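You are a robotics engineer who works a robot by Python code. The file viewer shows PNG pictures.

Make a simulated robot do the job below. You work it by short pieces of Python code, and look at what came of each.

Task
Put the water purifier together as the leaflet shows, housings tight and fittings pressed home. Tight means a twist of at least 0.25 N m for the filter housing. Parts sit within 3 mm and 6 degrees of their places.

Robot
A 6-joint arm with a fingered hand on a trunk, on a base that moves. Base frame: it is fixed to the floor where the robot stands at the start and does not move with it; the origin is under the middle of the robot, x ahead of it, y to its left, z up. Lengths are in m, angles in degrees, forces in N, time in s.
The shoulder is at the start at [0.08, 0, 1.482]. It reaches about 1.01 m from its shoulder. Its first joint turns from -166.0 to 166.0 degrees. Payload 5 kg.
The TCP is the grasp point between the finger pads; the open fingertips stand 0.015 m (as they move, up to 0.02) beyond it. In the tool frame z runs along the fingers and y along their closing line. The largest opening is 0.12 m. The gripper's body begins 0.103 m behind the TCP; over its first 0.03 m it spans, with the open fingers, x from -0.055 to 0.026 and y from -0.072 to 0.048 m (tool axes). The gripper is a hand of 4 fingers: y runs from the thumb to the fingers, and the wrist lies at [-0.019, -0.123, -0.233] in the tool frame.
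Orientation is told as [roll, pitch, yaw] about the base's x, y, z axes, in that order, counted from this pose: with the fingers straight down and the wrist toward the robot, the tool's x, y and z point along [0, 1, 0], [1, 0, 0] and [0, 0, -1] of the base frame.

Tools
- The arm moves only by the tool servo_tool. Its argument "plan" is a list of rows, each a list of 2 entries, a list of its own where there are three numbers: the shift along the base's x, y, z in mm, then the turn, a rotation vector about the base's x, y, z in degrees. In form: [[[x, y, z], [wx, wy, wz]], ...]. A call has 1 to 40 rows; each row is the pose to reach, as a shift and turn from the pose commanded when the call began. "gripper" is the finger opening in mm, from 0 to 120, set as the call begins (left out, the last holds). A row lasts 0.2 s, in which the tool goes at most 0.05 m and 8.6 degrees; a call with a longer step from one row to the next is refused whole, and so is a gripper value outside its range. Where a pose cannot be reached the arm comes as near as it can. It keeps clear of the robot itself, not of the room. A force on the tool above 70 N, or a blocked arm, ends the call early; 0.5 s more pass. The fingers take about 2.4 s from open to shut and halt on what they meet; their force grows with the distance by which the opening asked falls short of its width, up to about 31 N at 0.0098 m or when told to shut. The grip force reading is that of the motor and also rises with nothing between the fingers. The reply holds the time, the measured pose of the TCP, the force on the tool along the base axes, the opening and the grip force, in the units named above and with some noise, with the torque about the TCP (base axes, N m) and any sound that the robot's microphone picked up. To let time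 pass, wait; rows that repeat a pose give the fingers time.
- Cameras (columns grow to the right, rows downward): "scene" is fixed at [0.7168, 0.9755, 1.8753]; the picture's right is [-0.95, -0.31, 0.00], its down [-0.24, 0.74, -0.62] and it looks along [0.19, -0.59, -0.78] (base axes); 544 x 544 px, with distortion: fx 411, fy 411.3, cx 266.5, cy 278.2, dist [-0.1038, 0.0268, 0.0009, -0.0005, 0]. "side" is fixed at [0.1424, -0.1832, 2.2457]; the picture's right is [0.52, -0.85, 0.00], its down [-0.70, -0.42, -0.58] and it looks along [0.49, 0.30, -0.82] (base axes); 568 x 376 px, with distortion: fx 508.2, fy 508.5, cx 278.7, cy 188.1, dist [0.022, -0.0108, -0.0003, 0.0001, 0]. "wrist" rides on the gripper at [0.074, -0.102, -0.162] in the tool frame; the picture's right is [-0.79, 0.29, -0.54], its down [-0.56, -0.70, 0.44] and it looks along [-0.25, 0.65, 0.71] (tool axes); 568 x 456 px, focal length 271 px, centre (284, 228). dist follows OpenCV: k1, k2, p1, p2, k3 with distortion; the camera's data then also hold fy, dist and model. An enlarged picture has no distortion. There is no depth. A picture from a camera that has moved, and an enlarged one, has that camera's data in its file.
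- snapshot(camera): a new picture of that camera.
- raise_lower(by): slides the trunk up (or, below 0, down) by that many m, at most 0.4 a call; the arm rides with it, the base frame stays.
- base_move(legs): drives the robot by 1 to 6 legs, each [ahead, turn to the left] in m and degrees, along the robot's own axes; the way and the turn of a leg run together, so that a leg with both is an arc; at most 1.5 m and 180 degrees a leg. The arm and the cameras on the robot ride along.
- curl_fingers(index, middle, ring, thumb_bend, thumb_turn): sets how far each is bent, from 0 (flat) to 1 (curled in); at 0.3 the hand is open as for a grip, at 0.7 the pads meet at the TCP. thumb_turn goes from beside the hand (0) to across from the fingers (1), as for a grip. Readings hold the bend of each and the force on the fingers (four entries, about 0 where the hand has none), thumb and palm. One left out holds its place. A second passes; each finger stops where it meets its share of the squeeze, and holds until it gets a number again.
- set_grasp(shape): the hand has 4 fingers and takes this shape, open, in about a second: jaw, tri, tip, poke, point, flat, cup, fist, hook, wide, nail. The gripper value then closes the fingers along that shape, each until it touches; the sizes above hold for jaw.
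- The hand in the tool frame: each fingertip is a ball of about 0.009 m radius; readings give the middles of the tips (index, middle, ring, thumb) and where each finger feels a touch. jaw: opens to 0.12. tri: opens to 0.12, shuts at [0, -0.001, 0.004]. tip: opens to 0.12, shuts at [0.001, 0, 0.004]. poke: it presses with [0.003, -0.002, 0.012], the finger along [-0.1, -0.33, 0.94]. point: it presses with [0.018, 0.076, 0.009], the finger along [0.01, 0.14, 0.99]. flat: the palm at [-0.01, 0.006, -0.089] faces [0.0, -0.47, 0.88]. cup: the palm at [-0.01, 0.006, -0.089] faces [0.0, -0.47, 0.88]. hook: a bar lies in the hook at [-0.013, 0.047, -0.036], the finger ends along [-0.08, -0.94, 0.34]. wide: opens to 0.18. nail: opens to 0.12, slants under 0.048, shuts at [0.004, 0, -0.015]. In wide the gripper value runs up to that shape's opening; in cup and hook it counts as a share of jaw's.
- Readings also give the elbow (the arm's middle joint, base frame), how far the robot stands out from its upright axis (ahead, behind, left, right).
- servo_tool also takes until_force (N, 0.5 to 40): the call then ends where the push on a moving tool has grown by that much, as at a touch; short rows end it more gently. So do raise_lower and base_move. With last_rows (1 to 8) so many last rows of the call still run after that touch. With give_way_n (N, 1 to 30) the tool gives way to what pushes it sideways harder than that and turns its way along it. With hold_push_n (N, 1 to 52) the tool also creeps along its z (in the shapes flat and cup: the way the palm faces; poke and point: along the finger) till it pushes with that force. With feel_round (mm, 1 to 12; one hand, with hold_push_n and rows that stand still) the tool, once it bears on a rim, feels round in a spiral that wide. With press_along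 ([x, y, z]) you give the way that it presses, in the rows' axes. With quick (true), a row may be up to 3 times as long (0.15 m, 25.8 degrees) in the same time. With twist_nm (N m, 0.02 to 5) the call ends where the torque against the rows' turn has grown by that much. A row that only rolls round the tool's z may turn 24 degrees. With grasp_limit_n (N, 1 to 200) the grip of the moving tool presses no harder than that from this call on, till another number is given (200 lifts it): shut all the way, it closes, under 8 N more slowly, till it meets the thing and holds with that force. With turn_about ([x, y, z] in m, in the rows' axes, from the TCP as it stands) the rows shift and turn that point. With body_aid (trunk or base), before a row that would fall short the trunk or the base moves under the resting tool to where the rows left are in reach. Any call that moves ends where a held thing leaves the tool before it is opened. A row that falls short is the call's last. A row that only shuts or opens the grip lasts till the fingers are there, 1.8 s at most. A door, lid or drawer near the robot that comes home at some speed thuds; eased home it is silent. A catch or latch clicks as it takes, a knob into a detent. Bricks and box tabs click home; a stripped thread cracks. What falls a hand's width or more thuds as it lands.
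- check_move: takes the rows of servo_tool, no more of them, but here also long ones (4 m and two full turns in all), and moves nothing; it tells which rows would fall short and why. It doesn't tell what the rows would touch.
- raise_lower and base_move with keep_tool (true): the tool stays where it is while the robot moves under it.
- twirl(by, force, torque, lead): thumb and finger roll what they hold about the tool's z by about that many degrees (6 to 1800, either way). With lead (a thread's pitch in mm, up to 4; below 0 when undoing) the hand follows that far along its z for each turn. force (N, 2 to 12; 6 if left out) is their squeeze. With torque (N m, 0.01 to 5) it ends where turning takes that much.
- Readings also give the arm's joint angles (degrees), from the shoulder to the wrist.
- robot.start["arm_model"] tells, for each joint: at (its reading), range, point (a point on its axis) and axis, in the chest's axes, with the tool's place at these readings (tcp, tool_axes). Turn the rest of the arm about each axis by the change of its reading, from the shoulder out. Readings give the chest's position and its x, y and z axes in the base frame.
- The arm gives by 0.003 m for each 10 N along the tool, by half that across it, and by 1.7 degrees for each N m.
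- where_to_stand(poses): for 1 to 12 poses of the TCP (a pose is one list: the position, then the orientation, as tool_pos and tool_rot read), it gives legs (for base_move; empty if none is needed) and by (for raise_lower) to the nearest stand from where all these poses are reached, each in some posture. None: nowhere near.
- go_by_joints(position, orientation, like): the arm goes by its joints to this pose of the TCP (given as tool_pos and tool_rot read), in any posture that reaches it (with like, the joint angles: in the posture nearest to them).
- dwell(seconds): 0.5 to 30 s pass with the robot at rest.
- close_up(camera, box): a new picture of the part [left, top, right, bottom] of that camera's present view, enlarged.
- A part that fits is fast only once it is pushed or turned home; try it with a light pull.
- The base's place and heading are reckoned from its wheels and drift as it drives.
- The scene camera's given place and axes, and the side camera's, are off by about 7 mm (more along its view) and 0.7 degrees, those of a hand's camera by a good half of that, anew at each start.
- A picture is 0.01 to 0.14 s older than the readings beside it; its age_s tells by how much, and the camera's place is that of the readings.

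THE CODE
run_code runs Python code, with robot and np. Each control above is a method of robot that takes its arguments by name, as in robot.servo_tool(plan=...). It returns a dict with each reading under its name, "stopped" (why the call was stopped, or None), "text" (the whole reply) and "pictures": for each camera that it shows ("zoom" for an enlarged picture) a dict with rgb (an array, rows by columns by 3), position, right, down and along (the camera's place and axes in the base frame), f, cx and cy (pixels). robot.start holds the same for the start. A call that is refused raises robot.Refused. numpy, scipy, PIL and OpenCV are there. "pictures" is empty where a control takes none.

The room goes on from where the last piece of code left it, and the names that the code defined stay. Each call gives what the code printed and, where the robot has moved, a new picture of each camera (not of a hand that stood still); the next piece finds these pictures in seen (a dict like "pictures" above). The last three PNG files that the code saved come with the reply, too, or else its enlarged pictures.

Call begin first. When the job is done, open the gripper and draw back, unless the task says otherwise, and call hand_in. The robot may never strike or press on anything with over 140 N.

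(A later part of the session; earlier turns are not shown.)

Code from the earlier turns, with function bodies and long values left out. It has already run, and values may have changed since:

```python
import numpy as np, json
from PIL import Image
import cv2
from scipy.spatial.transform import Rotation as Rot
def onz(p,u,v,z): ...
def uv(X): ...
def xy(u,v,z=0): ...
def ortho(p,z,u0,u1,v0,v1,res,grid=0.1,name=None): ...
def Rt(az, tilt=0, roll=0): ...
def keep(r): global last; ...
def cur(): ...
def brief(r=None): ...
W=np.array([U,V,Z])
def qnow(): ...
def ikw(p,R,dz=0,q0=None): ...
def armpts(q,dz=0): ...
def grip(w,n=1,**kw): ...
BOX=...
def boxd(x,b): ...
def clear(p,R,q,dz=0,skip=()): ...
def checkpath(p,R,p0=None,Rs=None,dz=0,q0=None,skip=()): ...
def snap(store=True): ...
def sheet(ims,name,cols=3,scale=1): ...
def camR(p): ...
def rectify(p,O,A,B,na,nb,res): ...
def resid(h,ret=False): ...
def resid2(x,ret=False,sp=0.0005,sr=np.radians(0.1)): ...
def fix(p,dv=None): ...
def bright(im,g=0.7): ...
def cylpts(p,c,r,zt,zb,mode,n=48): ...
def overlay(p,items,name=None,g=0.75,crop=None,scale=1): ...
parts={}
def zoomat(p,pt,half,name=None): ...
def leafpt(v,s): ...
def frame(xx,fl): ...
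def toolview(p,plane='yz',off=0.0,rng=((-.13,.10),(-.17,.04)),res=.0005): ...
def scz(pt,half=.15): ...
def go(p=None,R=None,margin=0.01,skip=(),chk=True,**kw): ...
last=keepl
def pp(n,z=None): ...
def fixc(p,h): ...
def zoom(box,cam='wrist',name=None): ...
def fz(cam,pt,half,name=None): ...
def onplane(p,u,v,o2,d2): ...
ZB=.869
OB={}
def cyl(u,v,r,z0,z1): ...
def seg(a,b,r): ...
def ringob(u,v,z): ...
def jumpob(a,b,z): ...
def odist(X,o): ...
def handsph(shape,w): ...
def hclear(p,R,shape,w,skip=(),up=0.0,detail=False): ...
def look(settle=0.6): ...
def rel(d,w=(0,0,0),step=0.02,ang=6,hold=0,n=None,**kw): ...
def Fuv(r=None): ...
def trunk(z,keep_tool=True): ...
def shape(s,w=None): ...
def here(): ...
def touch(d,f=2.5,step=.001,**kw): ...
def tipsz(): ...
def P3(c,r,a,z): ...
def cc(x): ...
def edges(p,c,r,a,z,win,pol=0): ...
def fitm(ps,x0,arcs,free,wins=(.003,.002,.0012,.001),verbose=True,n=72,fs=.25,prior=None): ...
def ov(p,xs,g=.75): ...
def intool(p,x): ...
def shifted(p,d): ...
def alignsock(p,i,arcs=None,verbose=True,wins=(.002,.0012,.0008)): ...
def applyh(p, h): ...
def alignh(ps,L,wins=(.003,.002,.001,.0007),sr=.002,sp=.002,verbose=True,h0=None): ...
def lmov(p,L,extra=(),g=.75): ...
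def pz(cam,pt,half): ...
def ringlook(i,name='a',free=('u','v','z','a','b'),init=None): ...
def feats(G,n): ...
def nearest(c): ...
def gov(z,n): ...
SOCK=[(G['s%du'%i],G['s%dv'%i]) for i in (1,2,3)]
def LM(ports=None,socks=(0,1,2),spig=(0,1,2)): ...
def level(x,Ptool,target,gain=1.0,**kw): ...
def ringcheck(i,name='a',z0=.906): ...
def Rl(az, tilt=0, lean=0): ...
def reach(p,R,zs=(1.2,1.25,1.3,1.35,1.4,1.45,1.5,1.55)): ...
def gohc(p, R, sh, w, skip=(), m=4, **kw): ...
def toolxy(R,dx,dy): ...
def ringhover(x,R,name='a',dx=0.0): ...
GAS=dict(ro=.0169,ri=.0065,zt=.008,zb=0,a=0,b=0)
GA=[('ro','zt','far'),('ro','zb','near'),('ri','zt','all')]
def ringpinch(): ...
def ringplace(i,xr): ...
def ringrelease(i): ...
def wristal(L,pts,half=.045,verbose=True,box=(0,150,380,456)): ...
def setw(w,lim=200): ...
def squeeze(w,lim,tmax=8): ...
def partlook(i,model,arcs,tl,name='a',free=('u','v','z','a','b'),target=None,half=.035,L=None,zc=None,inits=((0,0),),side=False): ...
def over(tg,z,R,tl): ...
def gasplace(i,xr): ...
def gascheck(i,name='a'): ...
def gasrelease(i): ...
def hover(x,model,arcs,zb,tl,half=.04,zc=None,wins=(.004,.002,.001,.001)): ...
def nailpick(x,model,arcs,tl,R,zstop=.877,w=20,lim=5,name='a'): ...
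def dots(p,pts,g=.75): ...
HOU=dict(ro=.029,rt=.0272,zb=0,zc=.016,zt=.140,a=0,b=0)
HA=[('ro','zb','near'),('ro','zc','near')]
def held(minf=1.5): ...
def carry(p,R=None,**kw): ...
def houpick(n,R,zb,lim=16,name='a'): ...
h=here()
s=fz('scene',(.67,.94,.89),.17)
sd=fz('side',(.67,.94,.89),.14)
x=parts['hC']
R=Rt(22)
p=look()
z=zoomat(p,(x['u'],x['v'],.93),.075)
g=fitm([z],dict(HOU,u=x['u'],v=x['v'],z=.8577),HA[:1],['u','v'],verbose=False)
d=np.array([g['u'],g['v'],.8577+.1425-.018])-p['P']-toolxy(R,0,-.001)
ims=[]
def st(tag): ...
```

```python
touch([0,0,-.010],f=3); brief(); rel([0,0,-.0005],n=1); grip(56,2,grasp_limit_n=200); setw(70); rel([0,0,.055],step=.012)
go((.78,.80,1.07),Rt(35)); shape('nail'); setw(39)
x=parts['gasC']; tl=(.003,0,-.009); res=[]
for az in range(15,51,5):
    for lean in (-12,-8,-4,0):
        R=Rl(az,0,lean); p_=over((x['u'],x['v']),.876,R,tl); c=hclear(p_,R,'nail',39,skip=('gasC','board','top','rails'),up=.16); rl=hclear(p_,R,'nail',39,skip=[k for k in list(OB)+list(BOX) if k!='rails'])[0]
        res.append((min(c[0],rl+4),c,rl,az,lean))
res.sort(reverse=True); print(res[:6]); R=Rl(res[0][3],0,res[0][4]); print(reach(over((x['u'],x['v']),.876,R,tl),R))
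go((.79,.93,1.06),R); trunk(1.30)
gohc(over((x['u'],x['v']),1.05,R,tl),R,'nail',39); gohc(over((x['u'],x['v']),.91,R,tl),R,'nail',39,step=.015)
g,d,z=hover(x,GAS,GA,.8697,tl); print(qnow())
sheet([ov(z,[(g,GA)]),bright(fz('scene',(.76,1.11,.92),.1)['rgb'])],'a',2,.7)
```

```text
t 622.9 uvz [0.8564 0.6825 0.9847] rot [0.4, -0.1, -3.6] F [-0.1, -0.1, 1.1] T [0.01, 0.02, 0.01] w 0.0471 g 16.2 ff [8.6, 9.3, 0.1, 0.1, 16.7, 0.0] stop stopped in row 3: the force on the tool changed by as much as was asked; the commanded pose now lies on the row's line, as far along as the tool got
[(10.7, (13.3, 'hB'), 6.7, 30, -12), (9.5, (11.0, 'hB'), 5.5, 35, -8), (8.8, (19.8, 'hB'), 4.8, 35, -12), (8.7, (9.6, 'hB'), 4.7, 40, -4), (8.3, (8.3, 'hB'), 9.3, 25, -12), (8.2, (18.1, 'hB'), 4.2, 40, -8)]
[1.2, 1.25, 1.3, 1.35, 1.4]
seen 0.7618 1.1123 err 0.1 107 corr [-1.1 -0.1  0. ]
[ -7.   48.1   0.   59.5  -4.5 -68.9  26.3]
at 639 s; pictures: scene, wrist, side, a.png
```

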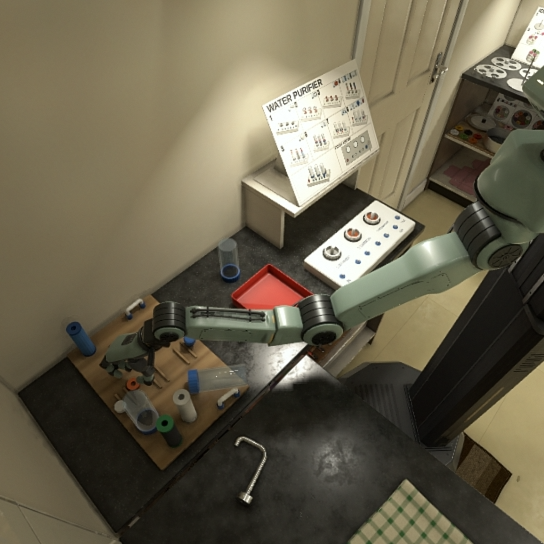

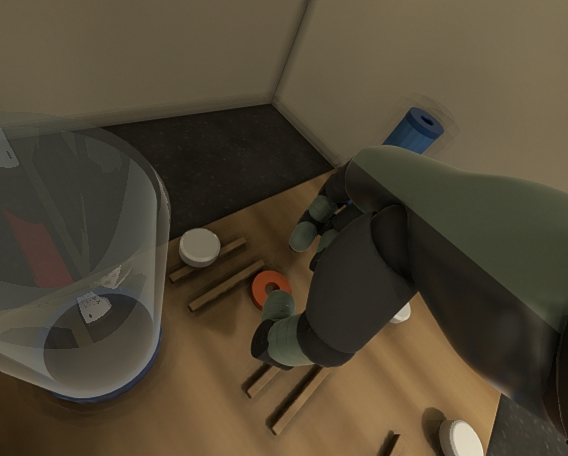

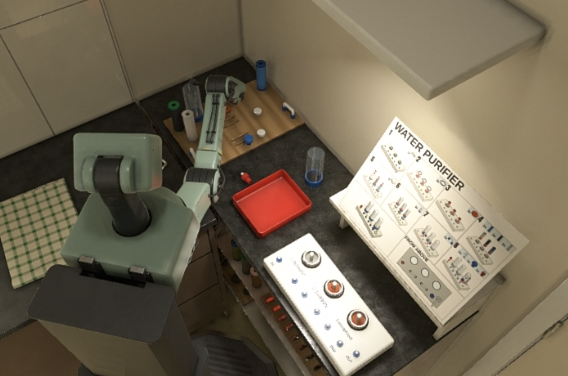

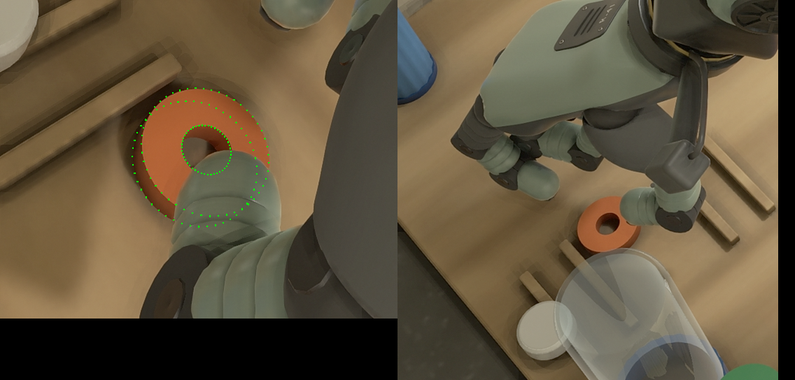

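```python
nailpick(x,GAS,GA,tl,R,name='b'); held()
del OB['gasC']
h=here(); gohc((h[0],h[1],.955),R,'nail',27,step=.015); held(); gohc((.78,.92,.97),R,'nail',27,step=.02); held(); gohc((.70,.74,.97),Rl(20,0,-12),'nail',27,step=.02,ang=4); held(); trunk(1.50); held()
tl=(.002,.001,.001); R=Rl(-10,0,-10)
gohc((.67,.55,.985),R,'nail',27,step=.025,ang=4); held(); carry(over(SOCK[0],.975,R,tl),R); carry(over(SOCK[0],.949,R,tl),step=.012)
xr,off=partlook(0,GAS,GA,tl,inits=((0,0),(0,.2),(0,-.2))); brief()
```

```text
seen 0.7618 1.1123 err 0.1 106 corr [-1.1 -0.1  0. ]
t 641.6 uvz [0.76   1.1124 0.8777] rot [12.0, -0.4, 4.2] F [0.5, -0.1, -0.7] T [0.03, 0.0, -0.01] w 0.039 g 0.0 ff [0.0, 0.0, 0.0, 0.1, 0.1, 0.0] stop None
t 645.0 uvz [0.7599 1.1113 0.8653] rot [12.1, -0.3, 4.2] F [-0.1, 0.1, 0.4] T [-0.02, 0.0, -0.03] w 0.039 g 0.1 ff [0.1, 0.0, 0.0, 0.1, 0.3, 0.1] stop stopped in row 14: the force on the tool changed by as much as was asked; the commanded pose now lies on the row's line, as far along as the tool got
[[3.8, 27.4, -15.6], [3.0, -29.7, -16.8]]
t 647.2 uvz [0.7608 1.1114 0.8674] rot [12.0, -0.3, 4.2] F [-0.7, 0.0, 1.9] T [0.02, 0.02, 0.01] w 0.0251 g 5.2 ff [4.7, 0.0, 0.0, 0.0, 5.6, 0.0] stop None
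[[3.7, 20.9, -14.7], [3.2, -24.5, -15.9]]
t 649.5 uvz [0.759  1.1115 0.8843] rot [12.1, -0.4, 4.2] F [0.4, 0.3, 0.5] T [-0.01, 0.0, 0.01] w 0.0249 g 5.0 ff [4.3, 0.0, 0.1, 0.0, 3.8, 0.1] stop None
STOPPED stopped in row 7: the held thing left the tool; the commanded pose is now the measured one
t 653.3 uvz [0.7704 1.021  0.9628] rot [12.1, -0.2, 4.1] F [0.2, -0.1, 0.4] T [0.01, -0.02, 0.03] w 0.0197 g 4.6 ff [0.1, 0.0, 0.0, 0.0, 0.1, 0.0] stop stopped in row 7: the held thing left the tool; the commanded pose is now the measured one
Traceback (most recent call last):
  File "code85", line 4, in <module>
    h=here(); gohc((h[0],h[1],.955),R,'nail',27,step=.015); held(); gohc((.78,.92,.97),R,'nail',27,step=.02); held(); gohc((.70,.74,.97),Rl(20,0,-12),'nail',27,step=.02,ang=4); held(); trunk(1.50); held()
                                                                                                              ~~~~^^
  File "code78", line 4, in held
    if not ok: brief(); raise RuntimeError('not held')
                        ^^^^^^^^^^^^^^^^^^^^^^^^^^^^^^
RuntimeError: not held
at 653 s; pictures: scene, wrist, side, b.png
```

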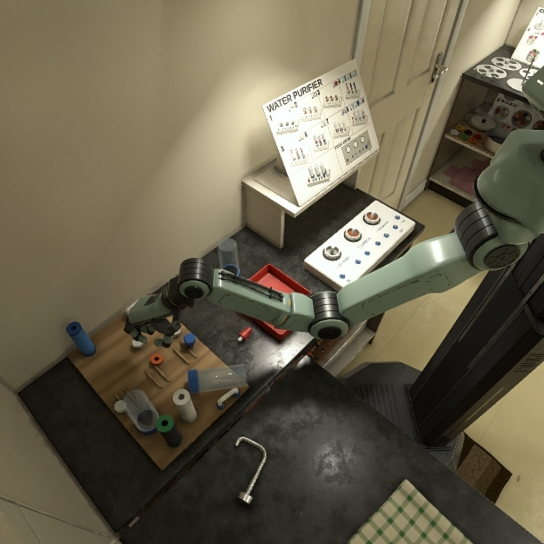

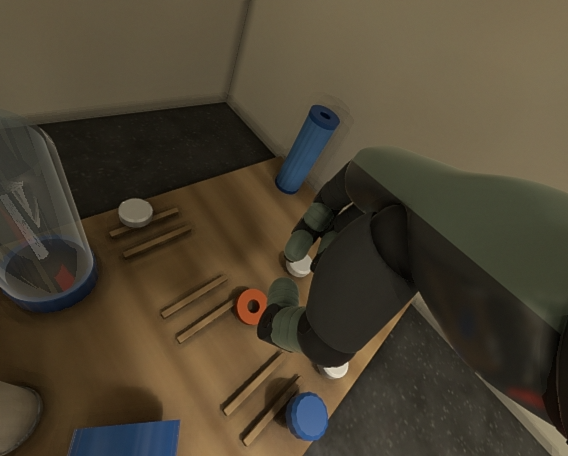

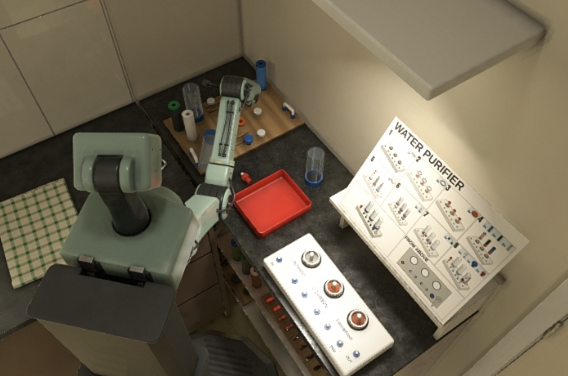

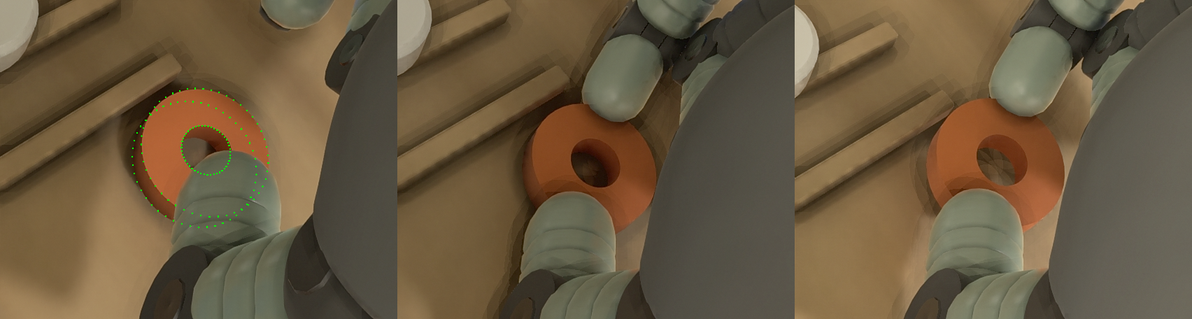

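```python
setw(40); go((.80,.97,.97),Rt(35)); p=look()
s=fz('scene',(.78,1.03,.875),.06); z=zoomat(p,(.78,1.03,.875),.05)
def blob(q,z0,col='orange'):
    im=q['rgb'].astype(float); m=(im[...,0]>1.75*im[...,1])&(im[...,0]>60)&(im[...,1]>1.25*im[...,2])
    n,lab,stt,cen=cv2.connectedComponentsWithStats(m.astype(np.uint8)); k=1+np.argmax(stt[1:,4]); return uv(onz(q,*cen[k],z0))
c=blob(z,.875); print(c)
g=fitm([z],dict(GAS,u=c[0],v=c[1],z=.8697),GA,['u','v']); g2=fitm([z,s],dict(g),GA,['u','v','z','a','b'])
parts['gasC']=x=g; OB['gasC']=[cyl(g['u'],g['v'],.017,ZB,.878)]
sheet([ov(q,[(g,GA)]) for q in (z,s)],'a',2,.7)
tl=(.0035,0,-.009); res=[]
for az in range(-10,101,5):
    R=Rl(az); p_=over((x['u'],x['v']),.876,R,tl); c=hclear(p_,R,'nail',39,skip=('gasC','board','top','rails'),up=.1); rl=hclear(p_,R,'nail',39,skip=[k for k in list(OB)+list(BOX) if k!='rails'])[0]
    res.append((min(c[0],rl+4),c,rl,az))
res.sort(reverse=True); print(res[:6])
```

```text
[0.774  1.0271 0.875 ]
{'ro': 0.0169, 'ri': 0.0065, 'zt': 0.008, 'zb': 0.0, 'a': 0.0, 'b': 0.0, 'u': 0.7756, 'v': 1.027, 'z': 0.8697, 'err': 0.2852, 'n': 122.0}
{'ro': 0.0169, 'ri': 0.0065, 'zt': 0.008, 'zb': 0.0, 'a': -0.0373, 'b': -0.2281, 'u': 0.7748, 'v': 1.0278, 'z': 0.8705, 'err': 0.1973, 'n': 282.0}
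[(13.6, (13.6, 'capB'), 12.0, 35), (13.5, (14.3, 'capB'), 9.5, 40), (12.4, (12.4, 'capB'), 15.0, 30), (11.5, (12.7, 'capB'), 7.5, 45), (10.0, (11.7, 'capB'), 6.0, 50), (9.0, (11.2, 'capB'), 5.0, 55)]
at 655 s; pictures: scene, wrist, side, a.png
```

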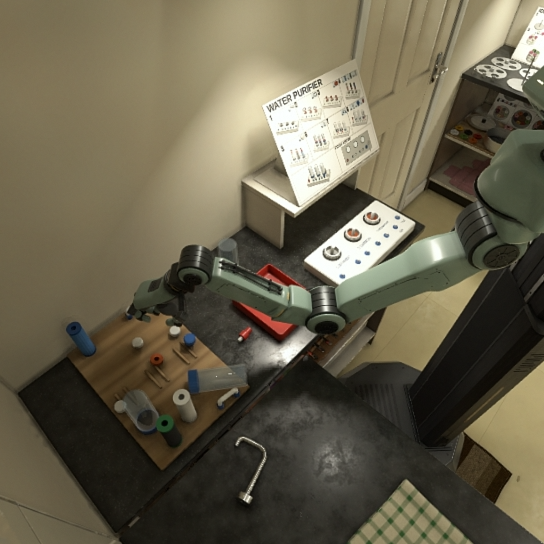

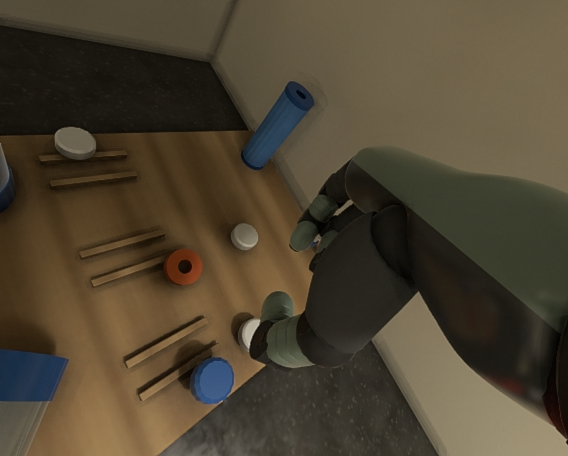

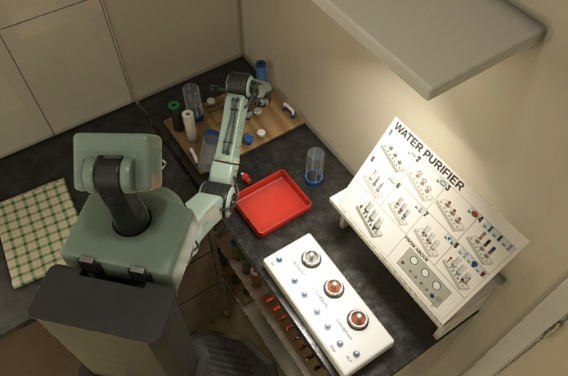

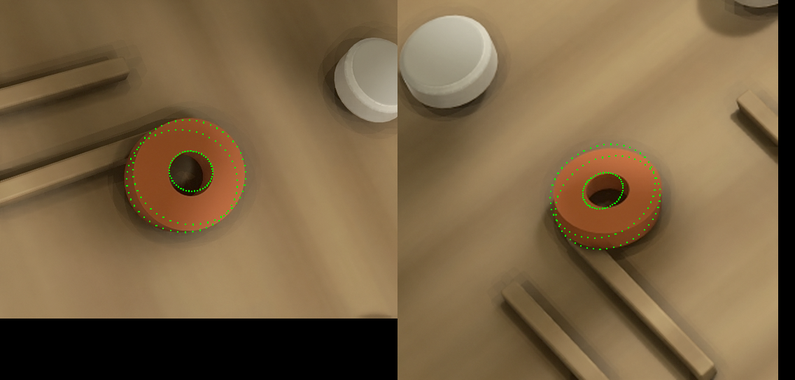

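```python
R=Rt(30); gohc(over((x['u'],x['v']),.955,R,tl),R,'nail',40); gohc(over((x['u'],x['v']),.91,R,tl),R,'nail',40,step=.015)
p=look(); z=zoomat(p,(x['u'],x['v'],.875),.04); g=fitm([z],dict(g2),GA,['u','v'])
d=np.array([g['u'],g['v']-.001,0])-p['P']-(W@p['R'])@np.array(tl); d[2]=0; print(d*1000); assert np.linalg.norm(d)<.006
rel(d,n=1); rel([0,0,.877-here()[2]],step=.005,until_force=3); touch([0,0,-.016],f=3); rel([0,0,-.0015],n=1); brief(); print(tipsz())
squeeze(20,4.5); p=look(); zg=zoomat(p,(x['u'],x['v'],.88),.04)
rel([0,0,.006],step=.002); rel([0,0,.006],step=.003)
for k in range(3): keep(robot.dwell(seconds=2)); print(last['width'],last['finger forces'])
p=look(); z2=zoomat(p,(x['u'],x['v'],.885),.04); s=fz('scene',(x['u'],x['v'],.885),.045)
g1=fitm([z2,s],dict(g,z=here()[2]),GA,['u','v','z','a','b']); print(intool(p,g1))
sheet([bright(zg['rgb']),ov(z2,[(g1,GA)]),ov(s,[(g1,GA)])],'a',3,.7)
```

```text
{'ro': 0.0169, 'ri': 0.0065, 'zt': 0.008, 'zb': 0.0, 'a': -0.0373, 'b': -0.2281, 'u': 0.7773, 'v': 1.0263, 'z': 0.8705, 'err': 0.1817, 'n': 132.0}
[-0.019  -0.8643  0.    ]
t 663.9 uvz [0.7769 1.0219 0.8673] rot [0.1, 0.1, 4.2] F [-0.3, -0.6, 4.6] T [0.04, -0.12, 0.01] w 0.0393 g 0.1 ff [3.8, 0.0, 0.0, 0.0, 0.1, 0.1] stop None
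[[3.0, 29.7, -15.3], [3.1, -29.8, -15.7]]
t 666.0 uvz [0.7773 1.0215 0.8669] rot [0.2, 0.2, 4.2] F [1.2, 0.5, 2.3] T [0.06, -0.06, 0.0] w 0.0276 g 4.4 ff [7.4, 0.1, 0.1, 0.0, 5.1, 0.0] stop None
[[3.6, 22.4, -15.0], [2.5, -23.5, -16.6]]
0.027 [4.6, 0.1, 0.0, 0.1, 4.4, 0.0]
0.027 [4.6, 0.0, 0.0, 0.0, 4.6, 0.0]
0.027 [4.4, 0.0, 0.0, 0.0, 4.5, 0.1]
{'ro': 0.0169, 'ri': 0.0065, 'zt': 0.008, 'zb': 0.0, 'a': -0.0202, 'b': -0.1604, 'u': 0.7737, 'v': 1.0282, 'z': 0.8838, 'err': 0.2158, 'n': 218.0}
[ 0.0074 -0.     -0.0078]
at 675 s; pictures: scene, wrist, side, a.png
```

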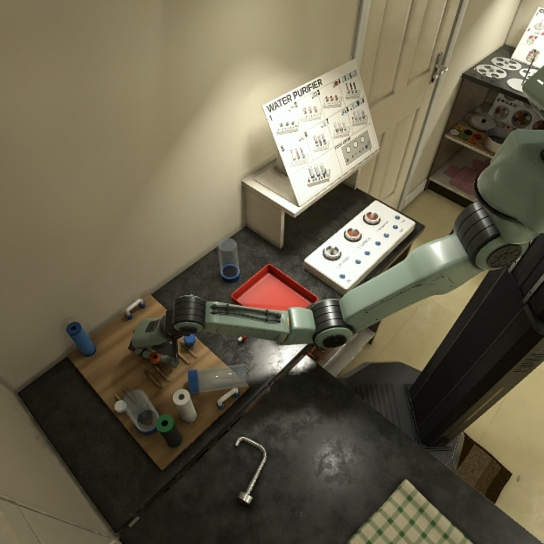

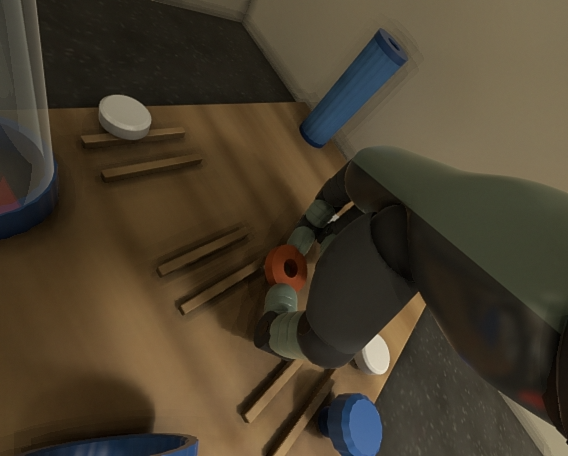

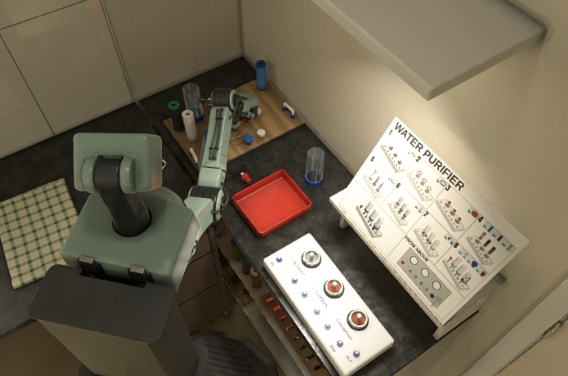

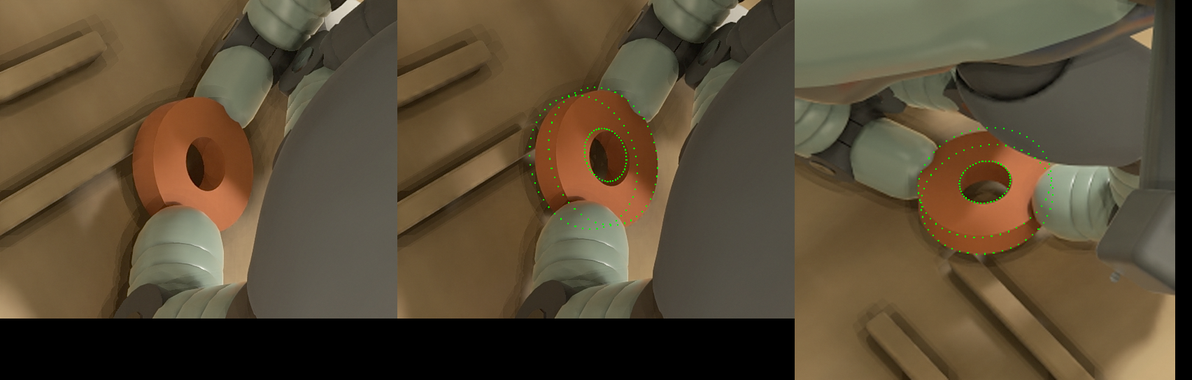

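```python
del OB['gasC']
def smooth(p,R=None,v=.08,wv=15,chk=True,sh=None,w=None,m=4,skip=(),**kw):
    # straight move with eased start and stop
    P0,R0_=cur(); p=uv(P0) if p is None else np.array(p,float); R=R0_ if R is None else R
    if chk:
        e,wc,q=checkpath(p,R,skip=skip)
        if e>1.5 or wc[0]<(-.02 if sh else .008): raise RuntimeError('path: ik err %.1f clear %s q %s'%(e,wc,q.round(0)))
    w_=Rot.from_matrix(R@R0_.T).as_rotvec(); d=xy(*p)-P0
    if sh:
        n=int(max(1,np.linalg.norm(d)/.012,np.degrees(np.linalg.norm(w_))/5))
        worst=min(hclear(uv(P0+d*k/n),Rot.from_rotvec(w_*k/n).as_matrix()@R0_,sh,w,skip) for k in range(1,n+1))
        if worst[0]<m: raise RuntimeError('hand clearance %s'%(worst,))
    n=int(np.clip(np.ceil(max(np.linalg.norm(d)/v,np.degrees(np.linalg.norm(w_))/wv)/.2)+2,3,40))
    t=np.arange(1,n+1)/n; s=t*t*(3-2*t)
    rows=[[(d*1000*k).tolist(),(np.degrees(w_)*k).tolist()] for k in s]
    if chk:
        c=robot.check_move(plan=rows)
        if 'short by' in c['text']: raise RuntimeError(c['text'])
    r=keep(robot.servo_tool(plan=rows,**kw))
    for k in r:
        if k.startswith('out of reach'): raise RuntimeError(k+str(r[k]))
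    return r
def carry(p,R=None,**kw):
    w0=last['width']; r=smooth(p,R,**kw); held()
    if r['stopped']: raise RuntimeError(r['stopped'])
    if abs(last['width']-w0)>.0015: print('width changed',w0,last['width'])
    return r
h=here(); carry((h[0],h[1],.93),sh='nail',w=27); carry((.76,.84,.935),Rt(25),sh='nail',w=27); carry((.69,.70,.94),Rt(10),sh='nail',w=27); trunk(1.48); held()
tl=(.006,.0,-.006); R=Rl(-10,0,5)
carry((.67,.55,.975),R,sh='nail',w=27); carry(over(SOCK[0],.975,R,tl),R); carry(over(SOCK[0],.952,R,tl))
xr,off=partlook(0,GAS,GA,tl,inits=((0,0),(0,-.2),(-.2,-.2),(-.2,0),(0,-.35))); brief()
```

```text
align mm [-1.62 -0.4  -0.13] deg [-0.03  0.01  0.03] err 0.13 146
off mm [ 0.77 -1.28] z 0.9515 tilt [-8.9 -4.6] err 0.18 tool [0.6594 0.4141 0.9462] in tool [ 6.1  1.4 -5.8]
t 692.7 uvz [0.6602 0.4143 0.9459] rot [-5.1, -0.2, -35.7] F [-0.4, -0.6, 0.2] T [0.0, 0.01, 0.04] w 0.0271 g 4.5 ff [4.4, 0.0, 0.1, 0.0, 4.4, 0.0] stop None
at 693 s; pictures: scene, wrist, side, a.png
```

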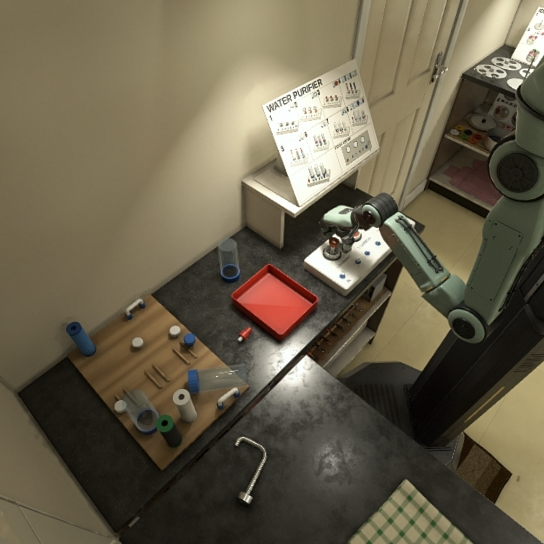

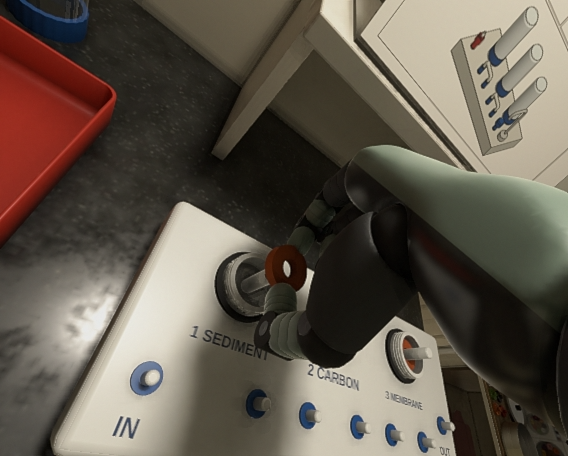

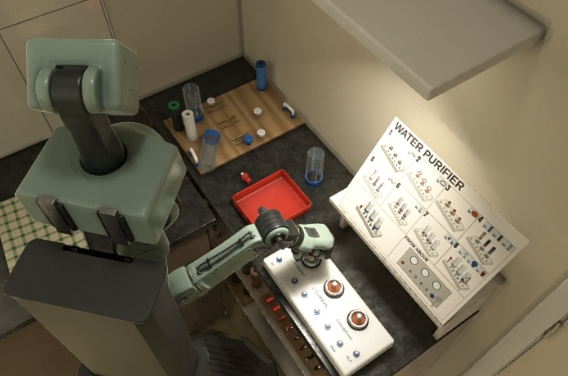

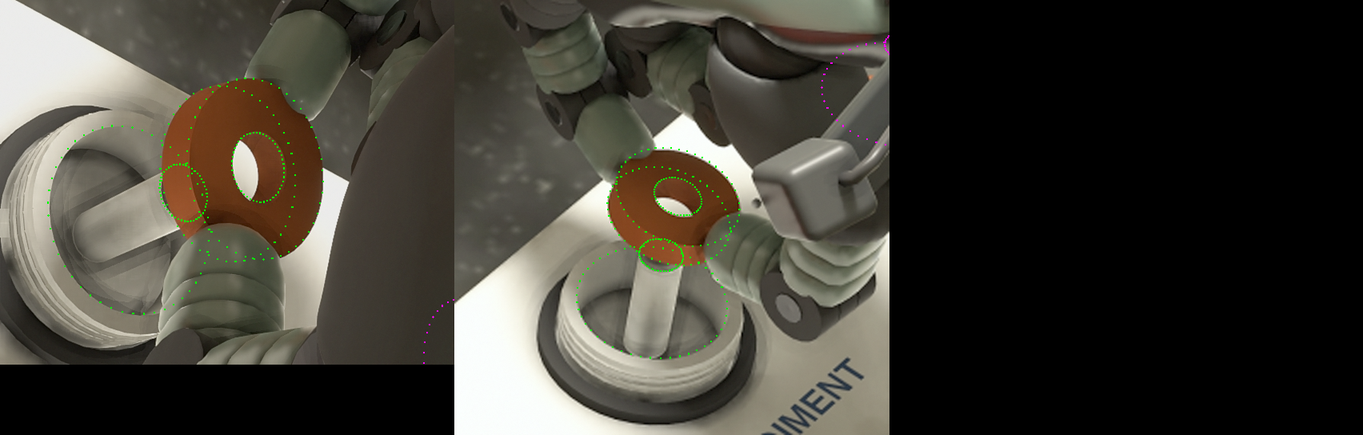

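```python
level(xr,xr['P'],(*SOCK[0],.945)); xr,off=partlook(0,GAS,GA,xr['tl'])
xr=gasplace(0,xr); print(last['stopped'])
if xr['z']<.929:
    setw(36); rel([0,0,.045],step=.01); smooth(here()+[0,-.03,0],Rt(-10)); gascheck(0)
```

```text
level [-4.6  8.8  0. ] [-1.5  0.9 -5.5]
align mm [-0.41 -0.15  0.59] deg [0.25 0.01 0.08] err 0.16 166
off mm [ 3.54 -2.72] z 0.9425 tilt [-2.   3.4] err 0.25 tool [0.6593 0.4157 0.9425] in tool [ 4.   4.7 -1.4]
level [ 3.4  2.  -0. ] [-3.5  2.7 -1. ]
align mm [-0.01 -0.14 -0.05] deg [ 0.05 -0.09  0.07] err 0.13 158
off mm [-1.55  1.53] z 0.9434 tilt [ 2.  -3.1] err 0.17 tool [0.6555 0.4179 0.9405] in tool [ 5.4  2.5 -4.3]
Traceback (most recent call last):
  File "code89", line 3, in <module>
    xr=gasplace(0,xr); print(last['stopped'])
  File "code65", line 5, in gasplace
    assert np.linalg.norm(off)<.002 and abs(xr['b'])<.08
           ^^^^^^^^^^^^^^^^^^^^^^^^^^^^^^^^^^^^^^^^^^^^^
AssertionError
at 695 s; pictures: scene, wrist, side, a.png, b.png
```

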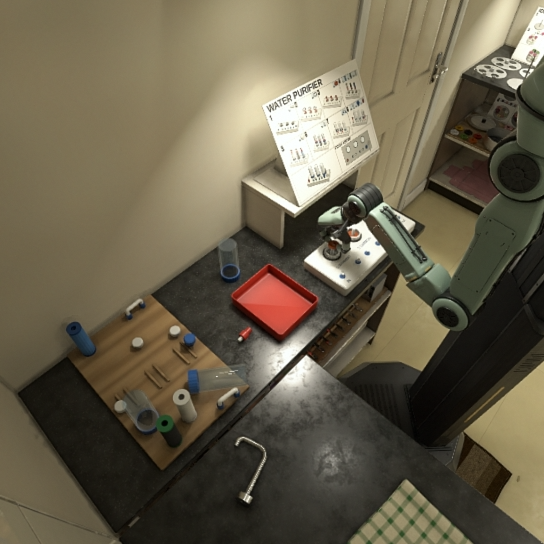

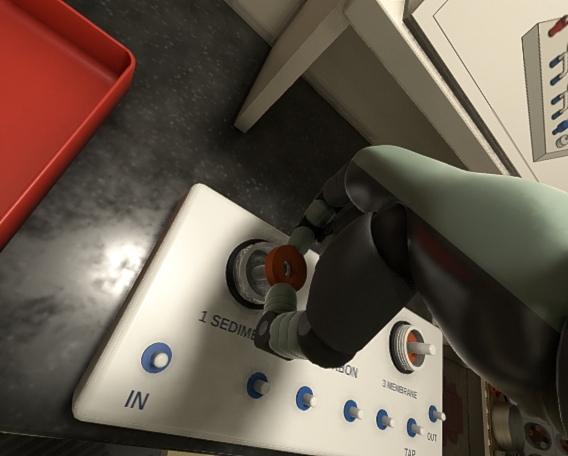

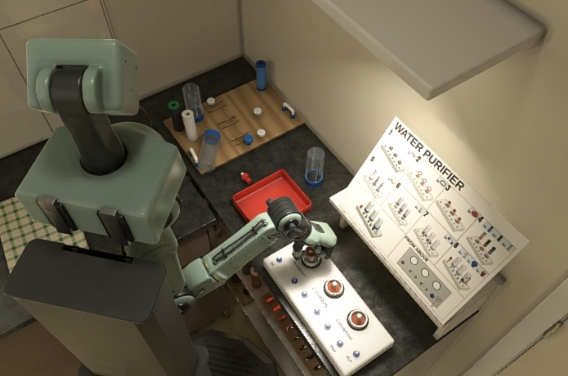

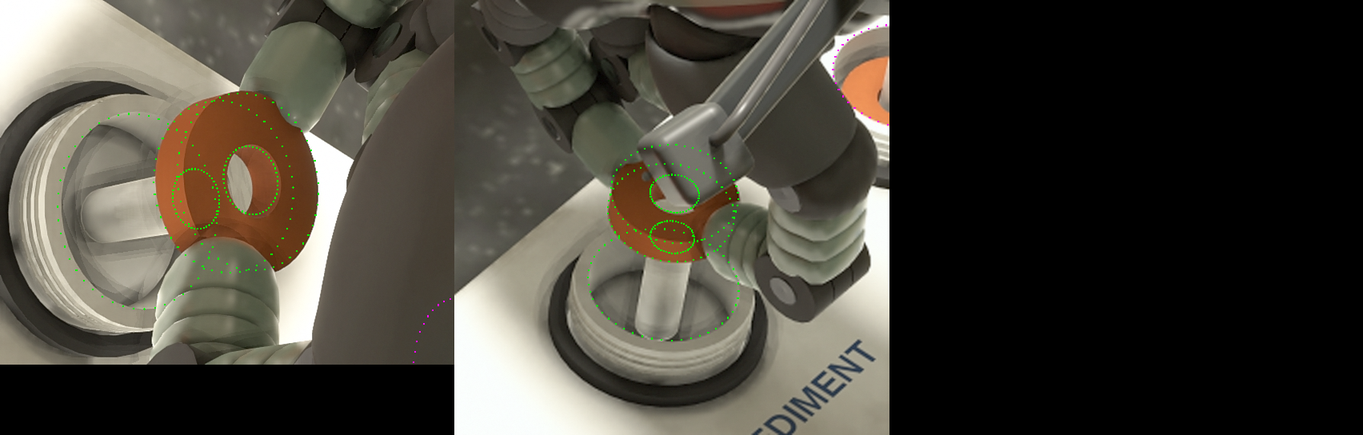

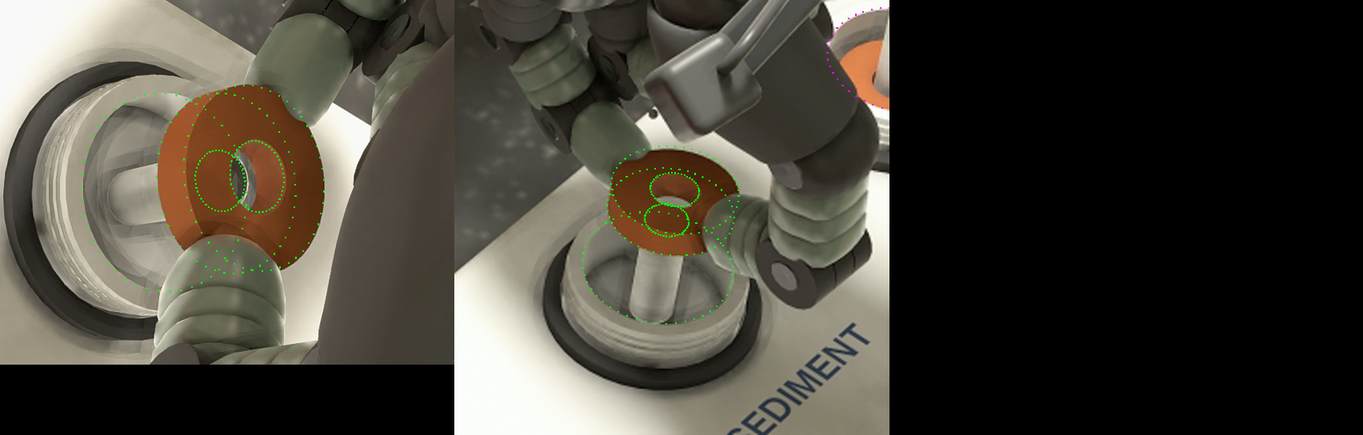

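```python
rel([.0017,-.0017,-.001],n=1)
xr,off=partlook(0,GAS,GA,(.0058,.002,-.005),name='b')
if np.linalg.norm(off)<.0012:
    rel([-off[0],-off[1],0],n=1); touch([0,0,.922-xr['z']],f=2.5); brief()
    xr,off=partlook(0,GAS,GA,xr['tl'])
```

```text
align mm [ 0.06 -0.58 -0.23] deg [-0.03  0.02  0.06] err 0.14 155
off mm [-0.08  0.01] z 0.9421 tilt [ 1.6 -3. ] err 0.19 tool [0.6568 0.4165 0.9394] in tool [ 5.3  2.7 -4.1]
t 699.3 uvz [0.6584 0.4155 0.932 ] rot [-8.3, 10.1, -35.7] F [0.1, -0.6, 1.8] T [0.02, -0.02, 0.0] w 0.0272 g 4.4 ff [5.1, 0.0, 0.1, 0.0, 5.0, 0.1] stop stopped in row 10: the force on the tool changed by as much as was asked; the commanded pose now lies on the row's line, as far along as the tool got
align mm [-0.39  0.31  1.32] deg [ 0.07 -0.04 -0.01] err 0.13 150
off mm [ 0.86 -1.31] z 0.9356 tilt [0.9 4. ] err 0.2 tool [0.6574 0.4164 0.9332] in tool [ 4.2  3.4 -3.7]
at 700 s; pictures: scene, wrist, side, b.png, a.png
```

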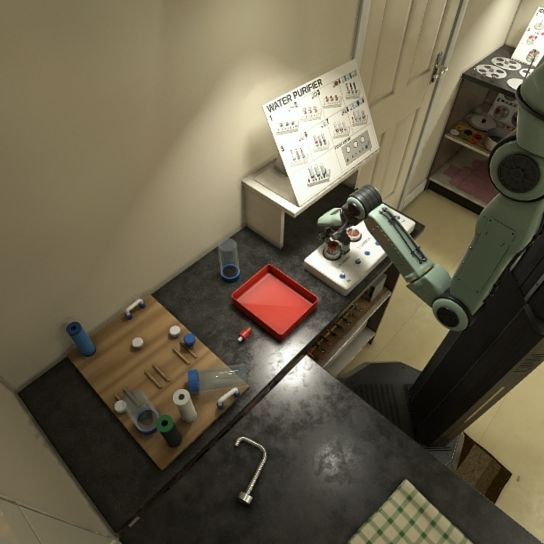

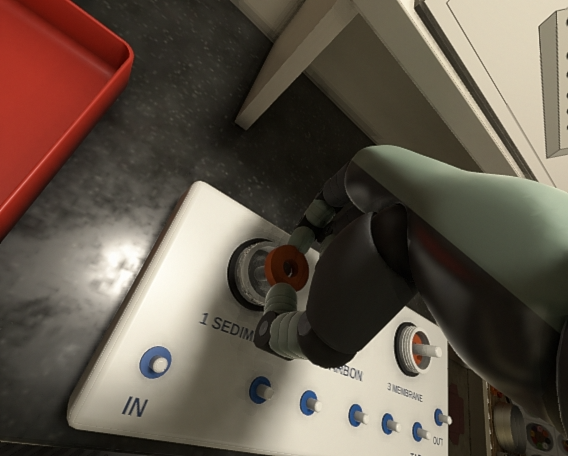

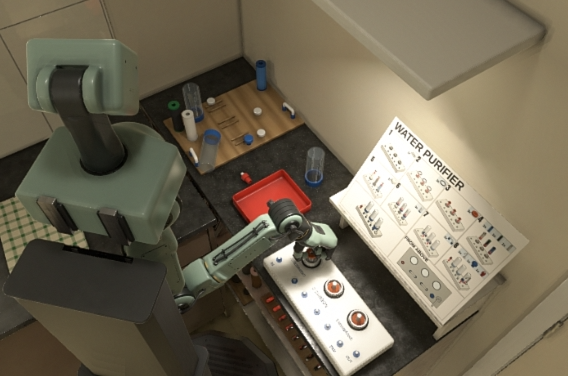

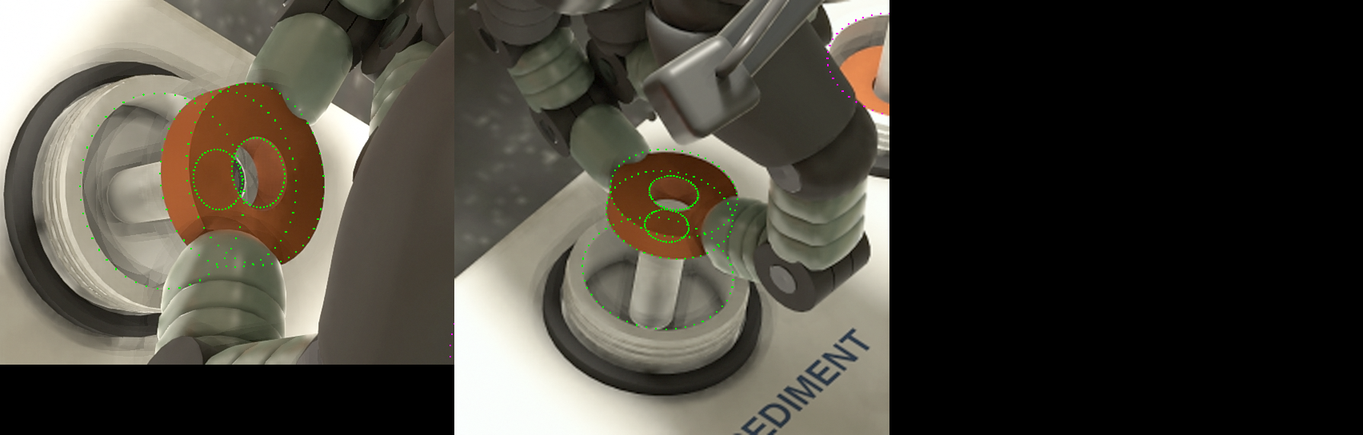

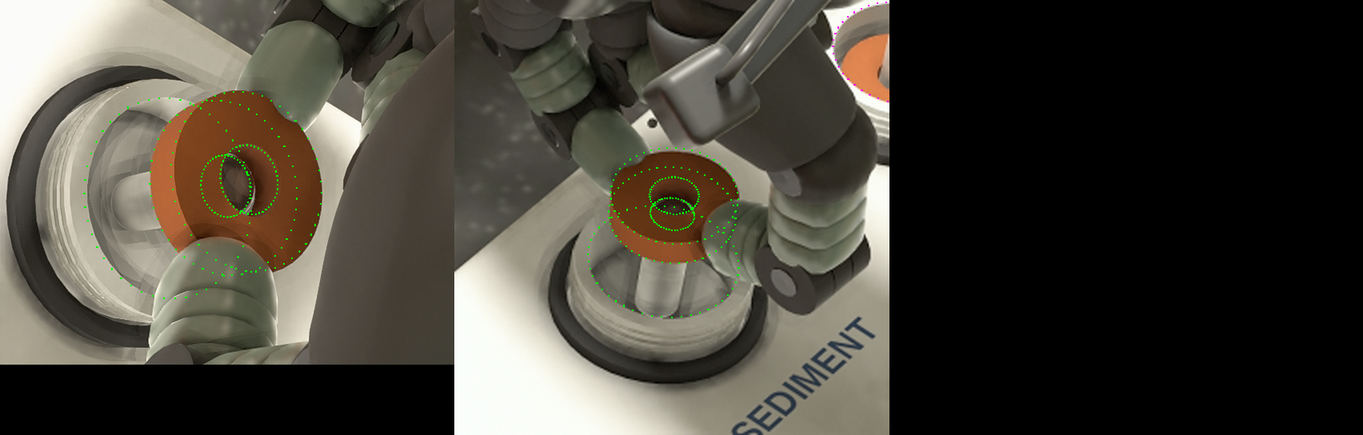

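```python
rel([0,0,.003],n=1); rel([.0004,-.001,0],n=1)
touch([0,0,-.014],f=2.5); brief()
xr,off=partlook(0,GAS,GA,xr['tl'])
```

```text
t 704.2 uvz [0.6582 0.4159 0.9213] rot [-8.3, 10.1, -35.7] F [-0.5, -0.3, 0.8] T [-0.01, -0.05, -0.02] w 0.027 g 5.2 ff [6.3, 0.0, 0.0, 0.1, 4.9, 0.1] stop None
align mm [ 0.53 -0.08 -0.95] deg [-0.05  0.33  0.08] err 0.13 160
off mm [-0.45 -0.27] z 0.9258 tilt [ 3.2 -2.6] err 0.11 tool [0.6575 0.415  0.9211] in tool [ 6.1  1.2 -5.9]
at 705 s; pictures: scene, wrist, side, a.png
```

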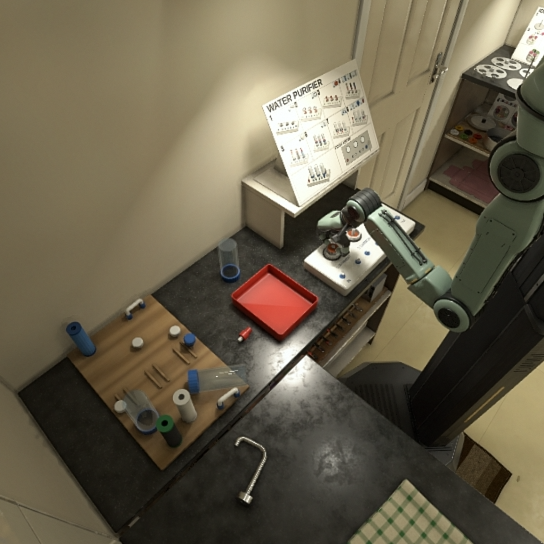

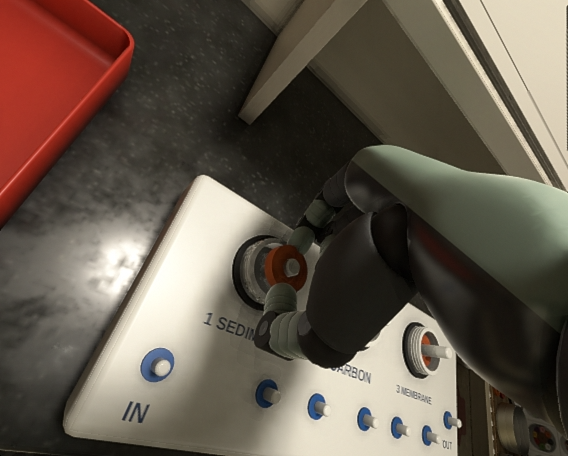

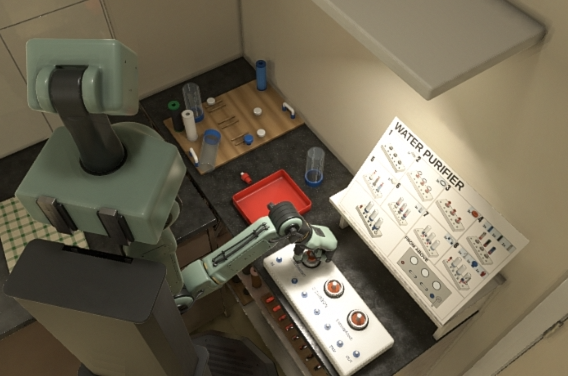

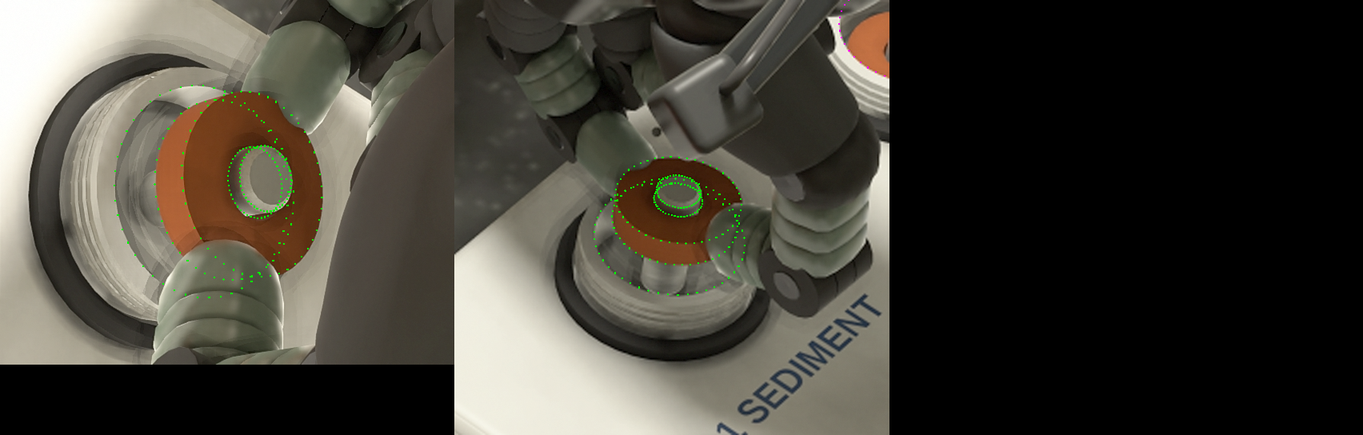

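```python
setw(36); rel([0,0,.045],step=.01); smooth(here()+[0,-.03,0],Rt(-10)); gascheck(0)
x=parts['blue']; res=[]
for az in range(70,121,10):
    for lean in range(20,71,10):
        for tilt in (0,10):
            R=Rl(az,tilt,lean); p_=over((x['u'],x['v']),.975,R,(0.0005,0,.004)); c=hclear(p_,R,'tip',46,skip=('blue',),up=.03)
            if c[0]>2:
                rr=reach(p_,R,zs=(1.1,1.15,1.2,1.25))
                if rr: res.append((c,az,tilt,lean,hclear(p_,R,'tip',46,skip=[k for k in list(OB)+list(BOX) if k!='blue'])[0],rr))
for r_ in sorted(res,reverse=True)[:14]: print(r_)
for n in ('white','green'):
    x=parts[n]; print(n,[(az,*hclear((x['u'],x['v'],.972),Rt(az),'tri',48,skip=(n,),up=.06)) for az in range(0,151,15)])
```

```text
align mm [-0.4  -0.36  0.2 ] deg [0.03 0.11 0.07] err 0.13 237
gasket bottom z 0.9038 0.11
((25.7, 'wall'), 80, 10, 60, 2.3, [1.1, 1.15, 1.2, 1.25])
((25.5, 'wall'), 80, 10, 70, 2.4, [1.1, 1.15, 1.2, 1.25])
((25.3, 'wall'), 80, 10, 50, 2.2, [1.1, 1.15, 1.2, 1.25])
((25.2, 'wall'), 90, 0, 70, 2.4, [1.1, 1.15, 1.2, 1.25])
((25.1, 'wall'), 90, 0, 60, 2.4, [1.1, 1.15, 1.2, 1.25])
((25.1, 'wall'), 90, 0, 50, 2.4, [1.1, 1.15, 1.2, 1.25])
((24.8, 'wall'), 80, 10, 40, 2.1, [1.1, 1.15, 1.2, 1.25])
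((21.4, 'wall'), 90, 10, 40, 2.1, [1.1, 1.15, 1.2, 1.25])
((21.1, 'wall'), 80, 0, 50, 2.4, [1.1, 1.15, 1.2])
((20.9, 'wall'), 80, 0, 60, 2.4, [1.1, 1.15, 1.2, 1.25])
((20.8, 'wall'), 80, 0, 70, 2.4, [1.1, 1.15, 1.2, 1.25])
((20.7, 'wall'), 90, 10, 50, 2.2, [1.1, 1.15, 1.2, 1.25])
((20.4, 'wall'), 70, 10, 70, 2.4, [1.1, 1.15, 1.2, 1.25])
((20.2, 'wall'), 90, 10, 60, 2.3, [1.1, 1.15, 1.2, 1.25])
white [(0, 32.7, 'hB'), (15, 21.6, 'hB'), (30, 13.8, 'hB'), (45, 8.9, 'hB'), (60, 0.3, 'hB'), (75, 0.8, 'green'), (90, -5.1, 'green'), (105, -8.5, 'green'), (120, -13.9, 'green'), (135, -8.9, 'green'), (150, 3.0, 'green')]
green [(0, -8.0, 'hB'), (15, -13.4, 'hB'), (30, -16.1, 'hB'), (45, -8.5, 'hB'), (60, -4.5, 'hB'), (75, -2.1, 'hB'), (90, -3.2, 'white'), (105, -8.1, 'white'), (120, -6.3, 'white'), (135, 2.2, 'white'), (150, 13.5, 'white')]
at 710 s; pictures: scene, wrist, side, a.png
```

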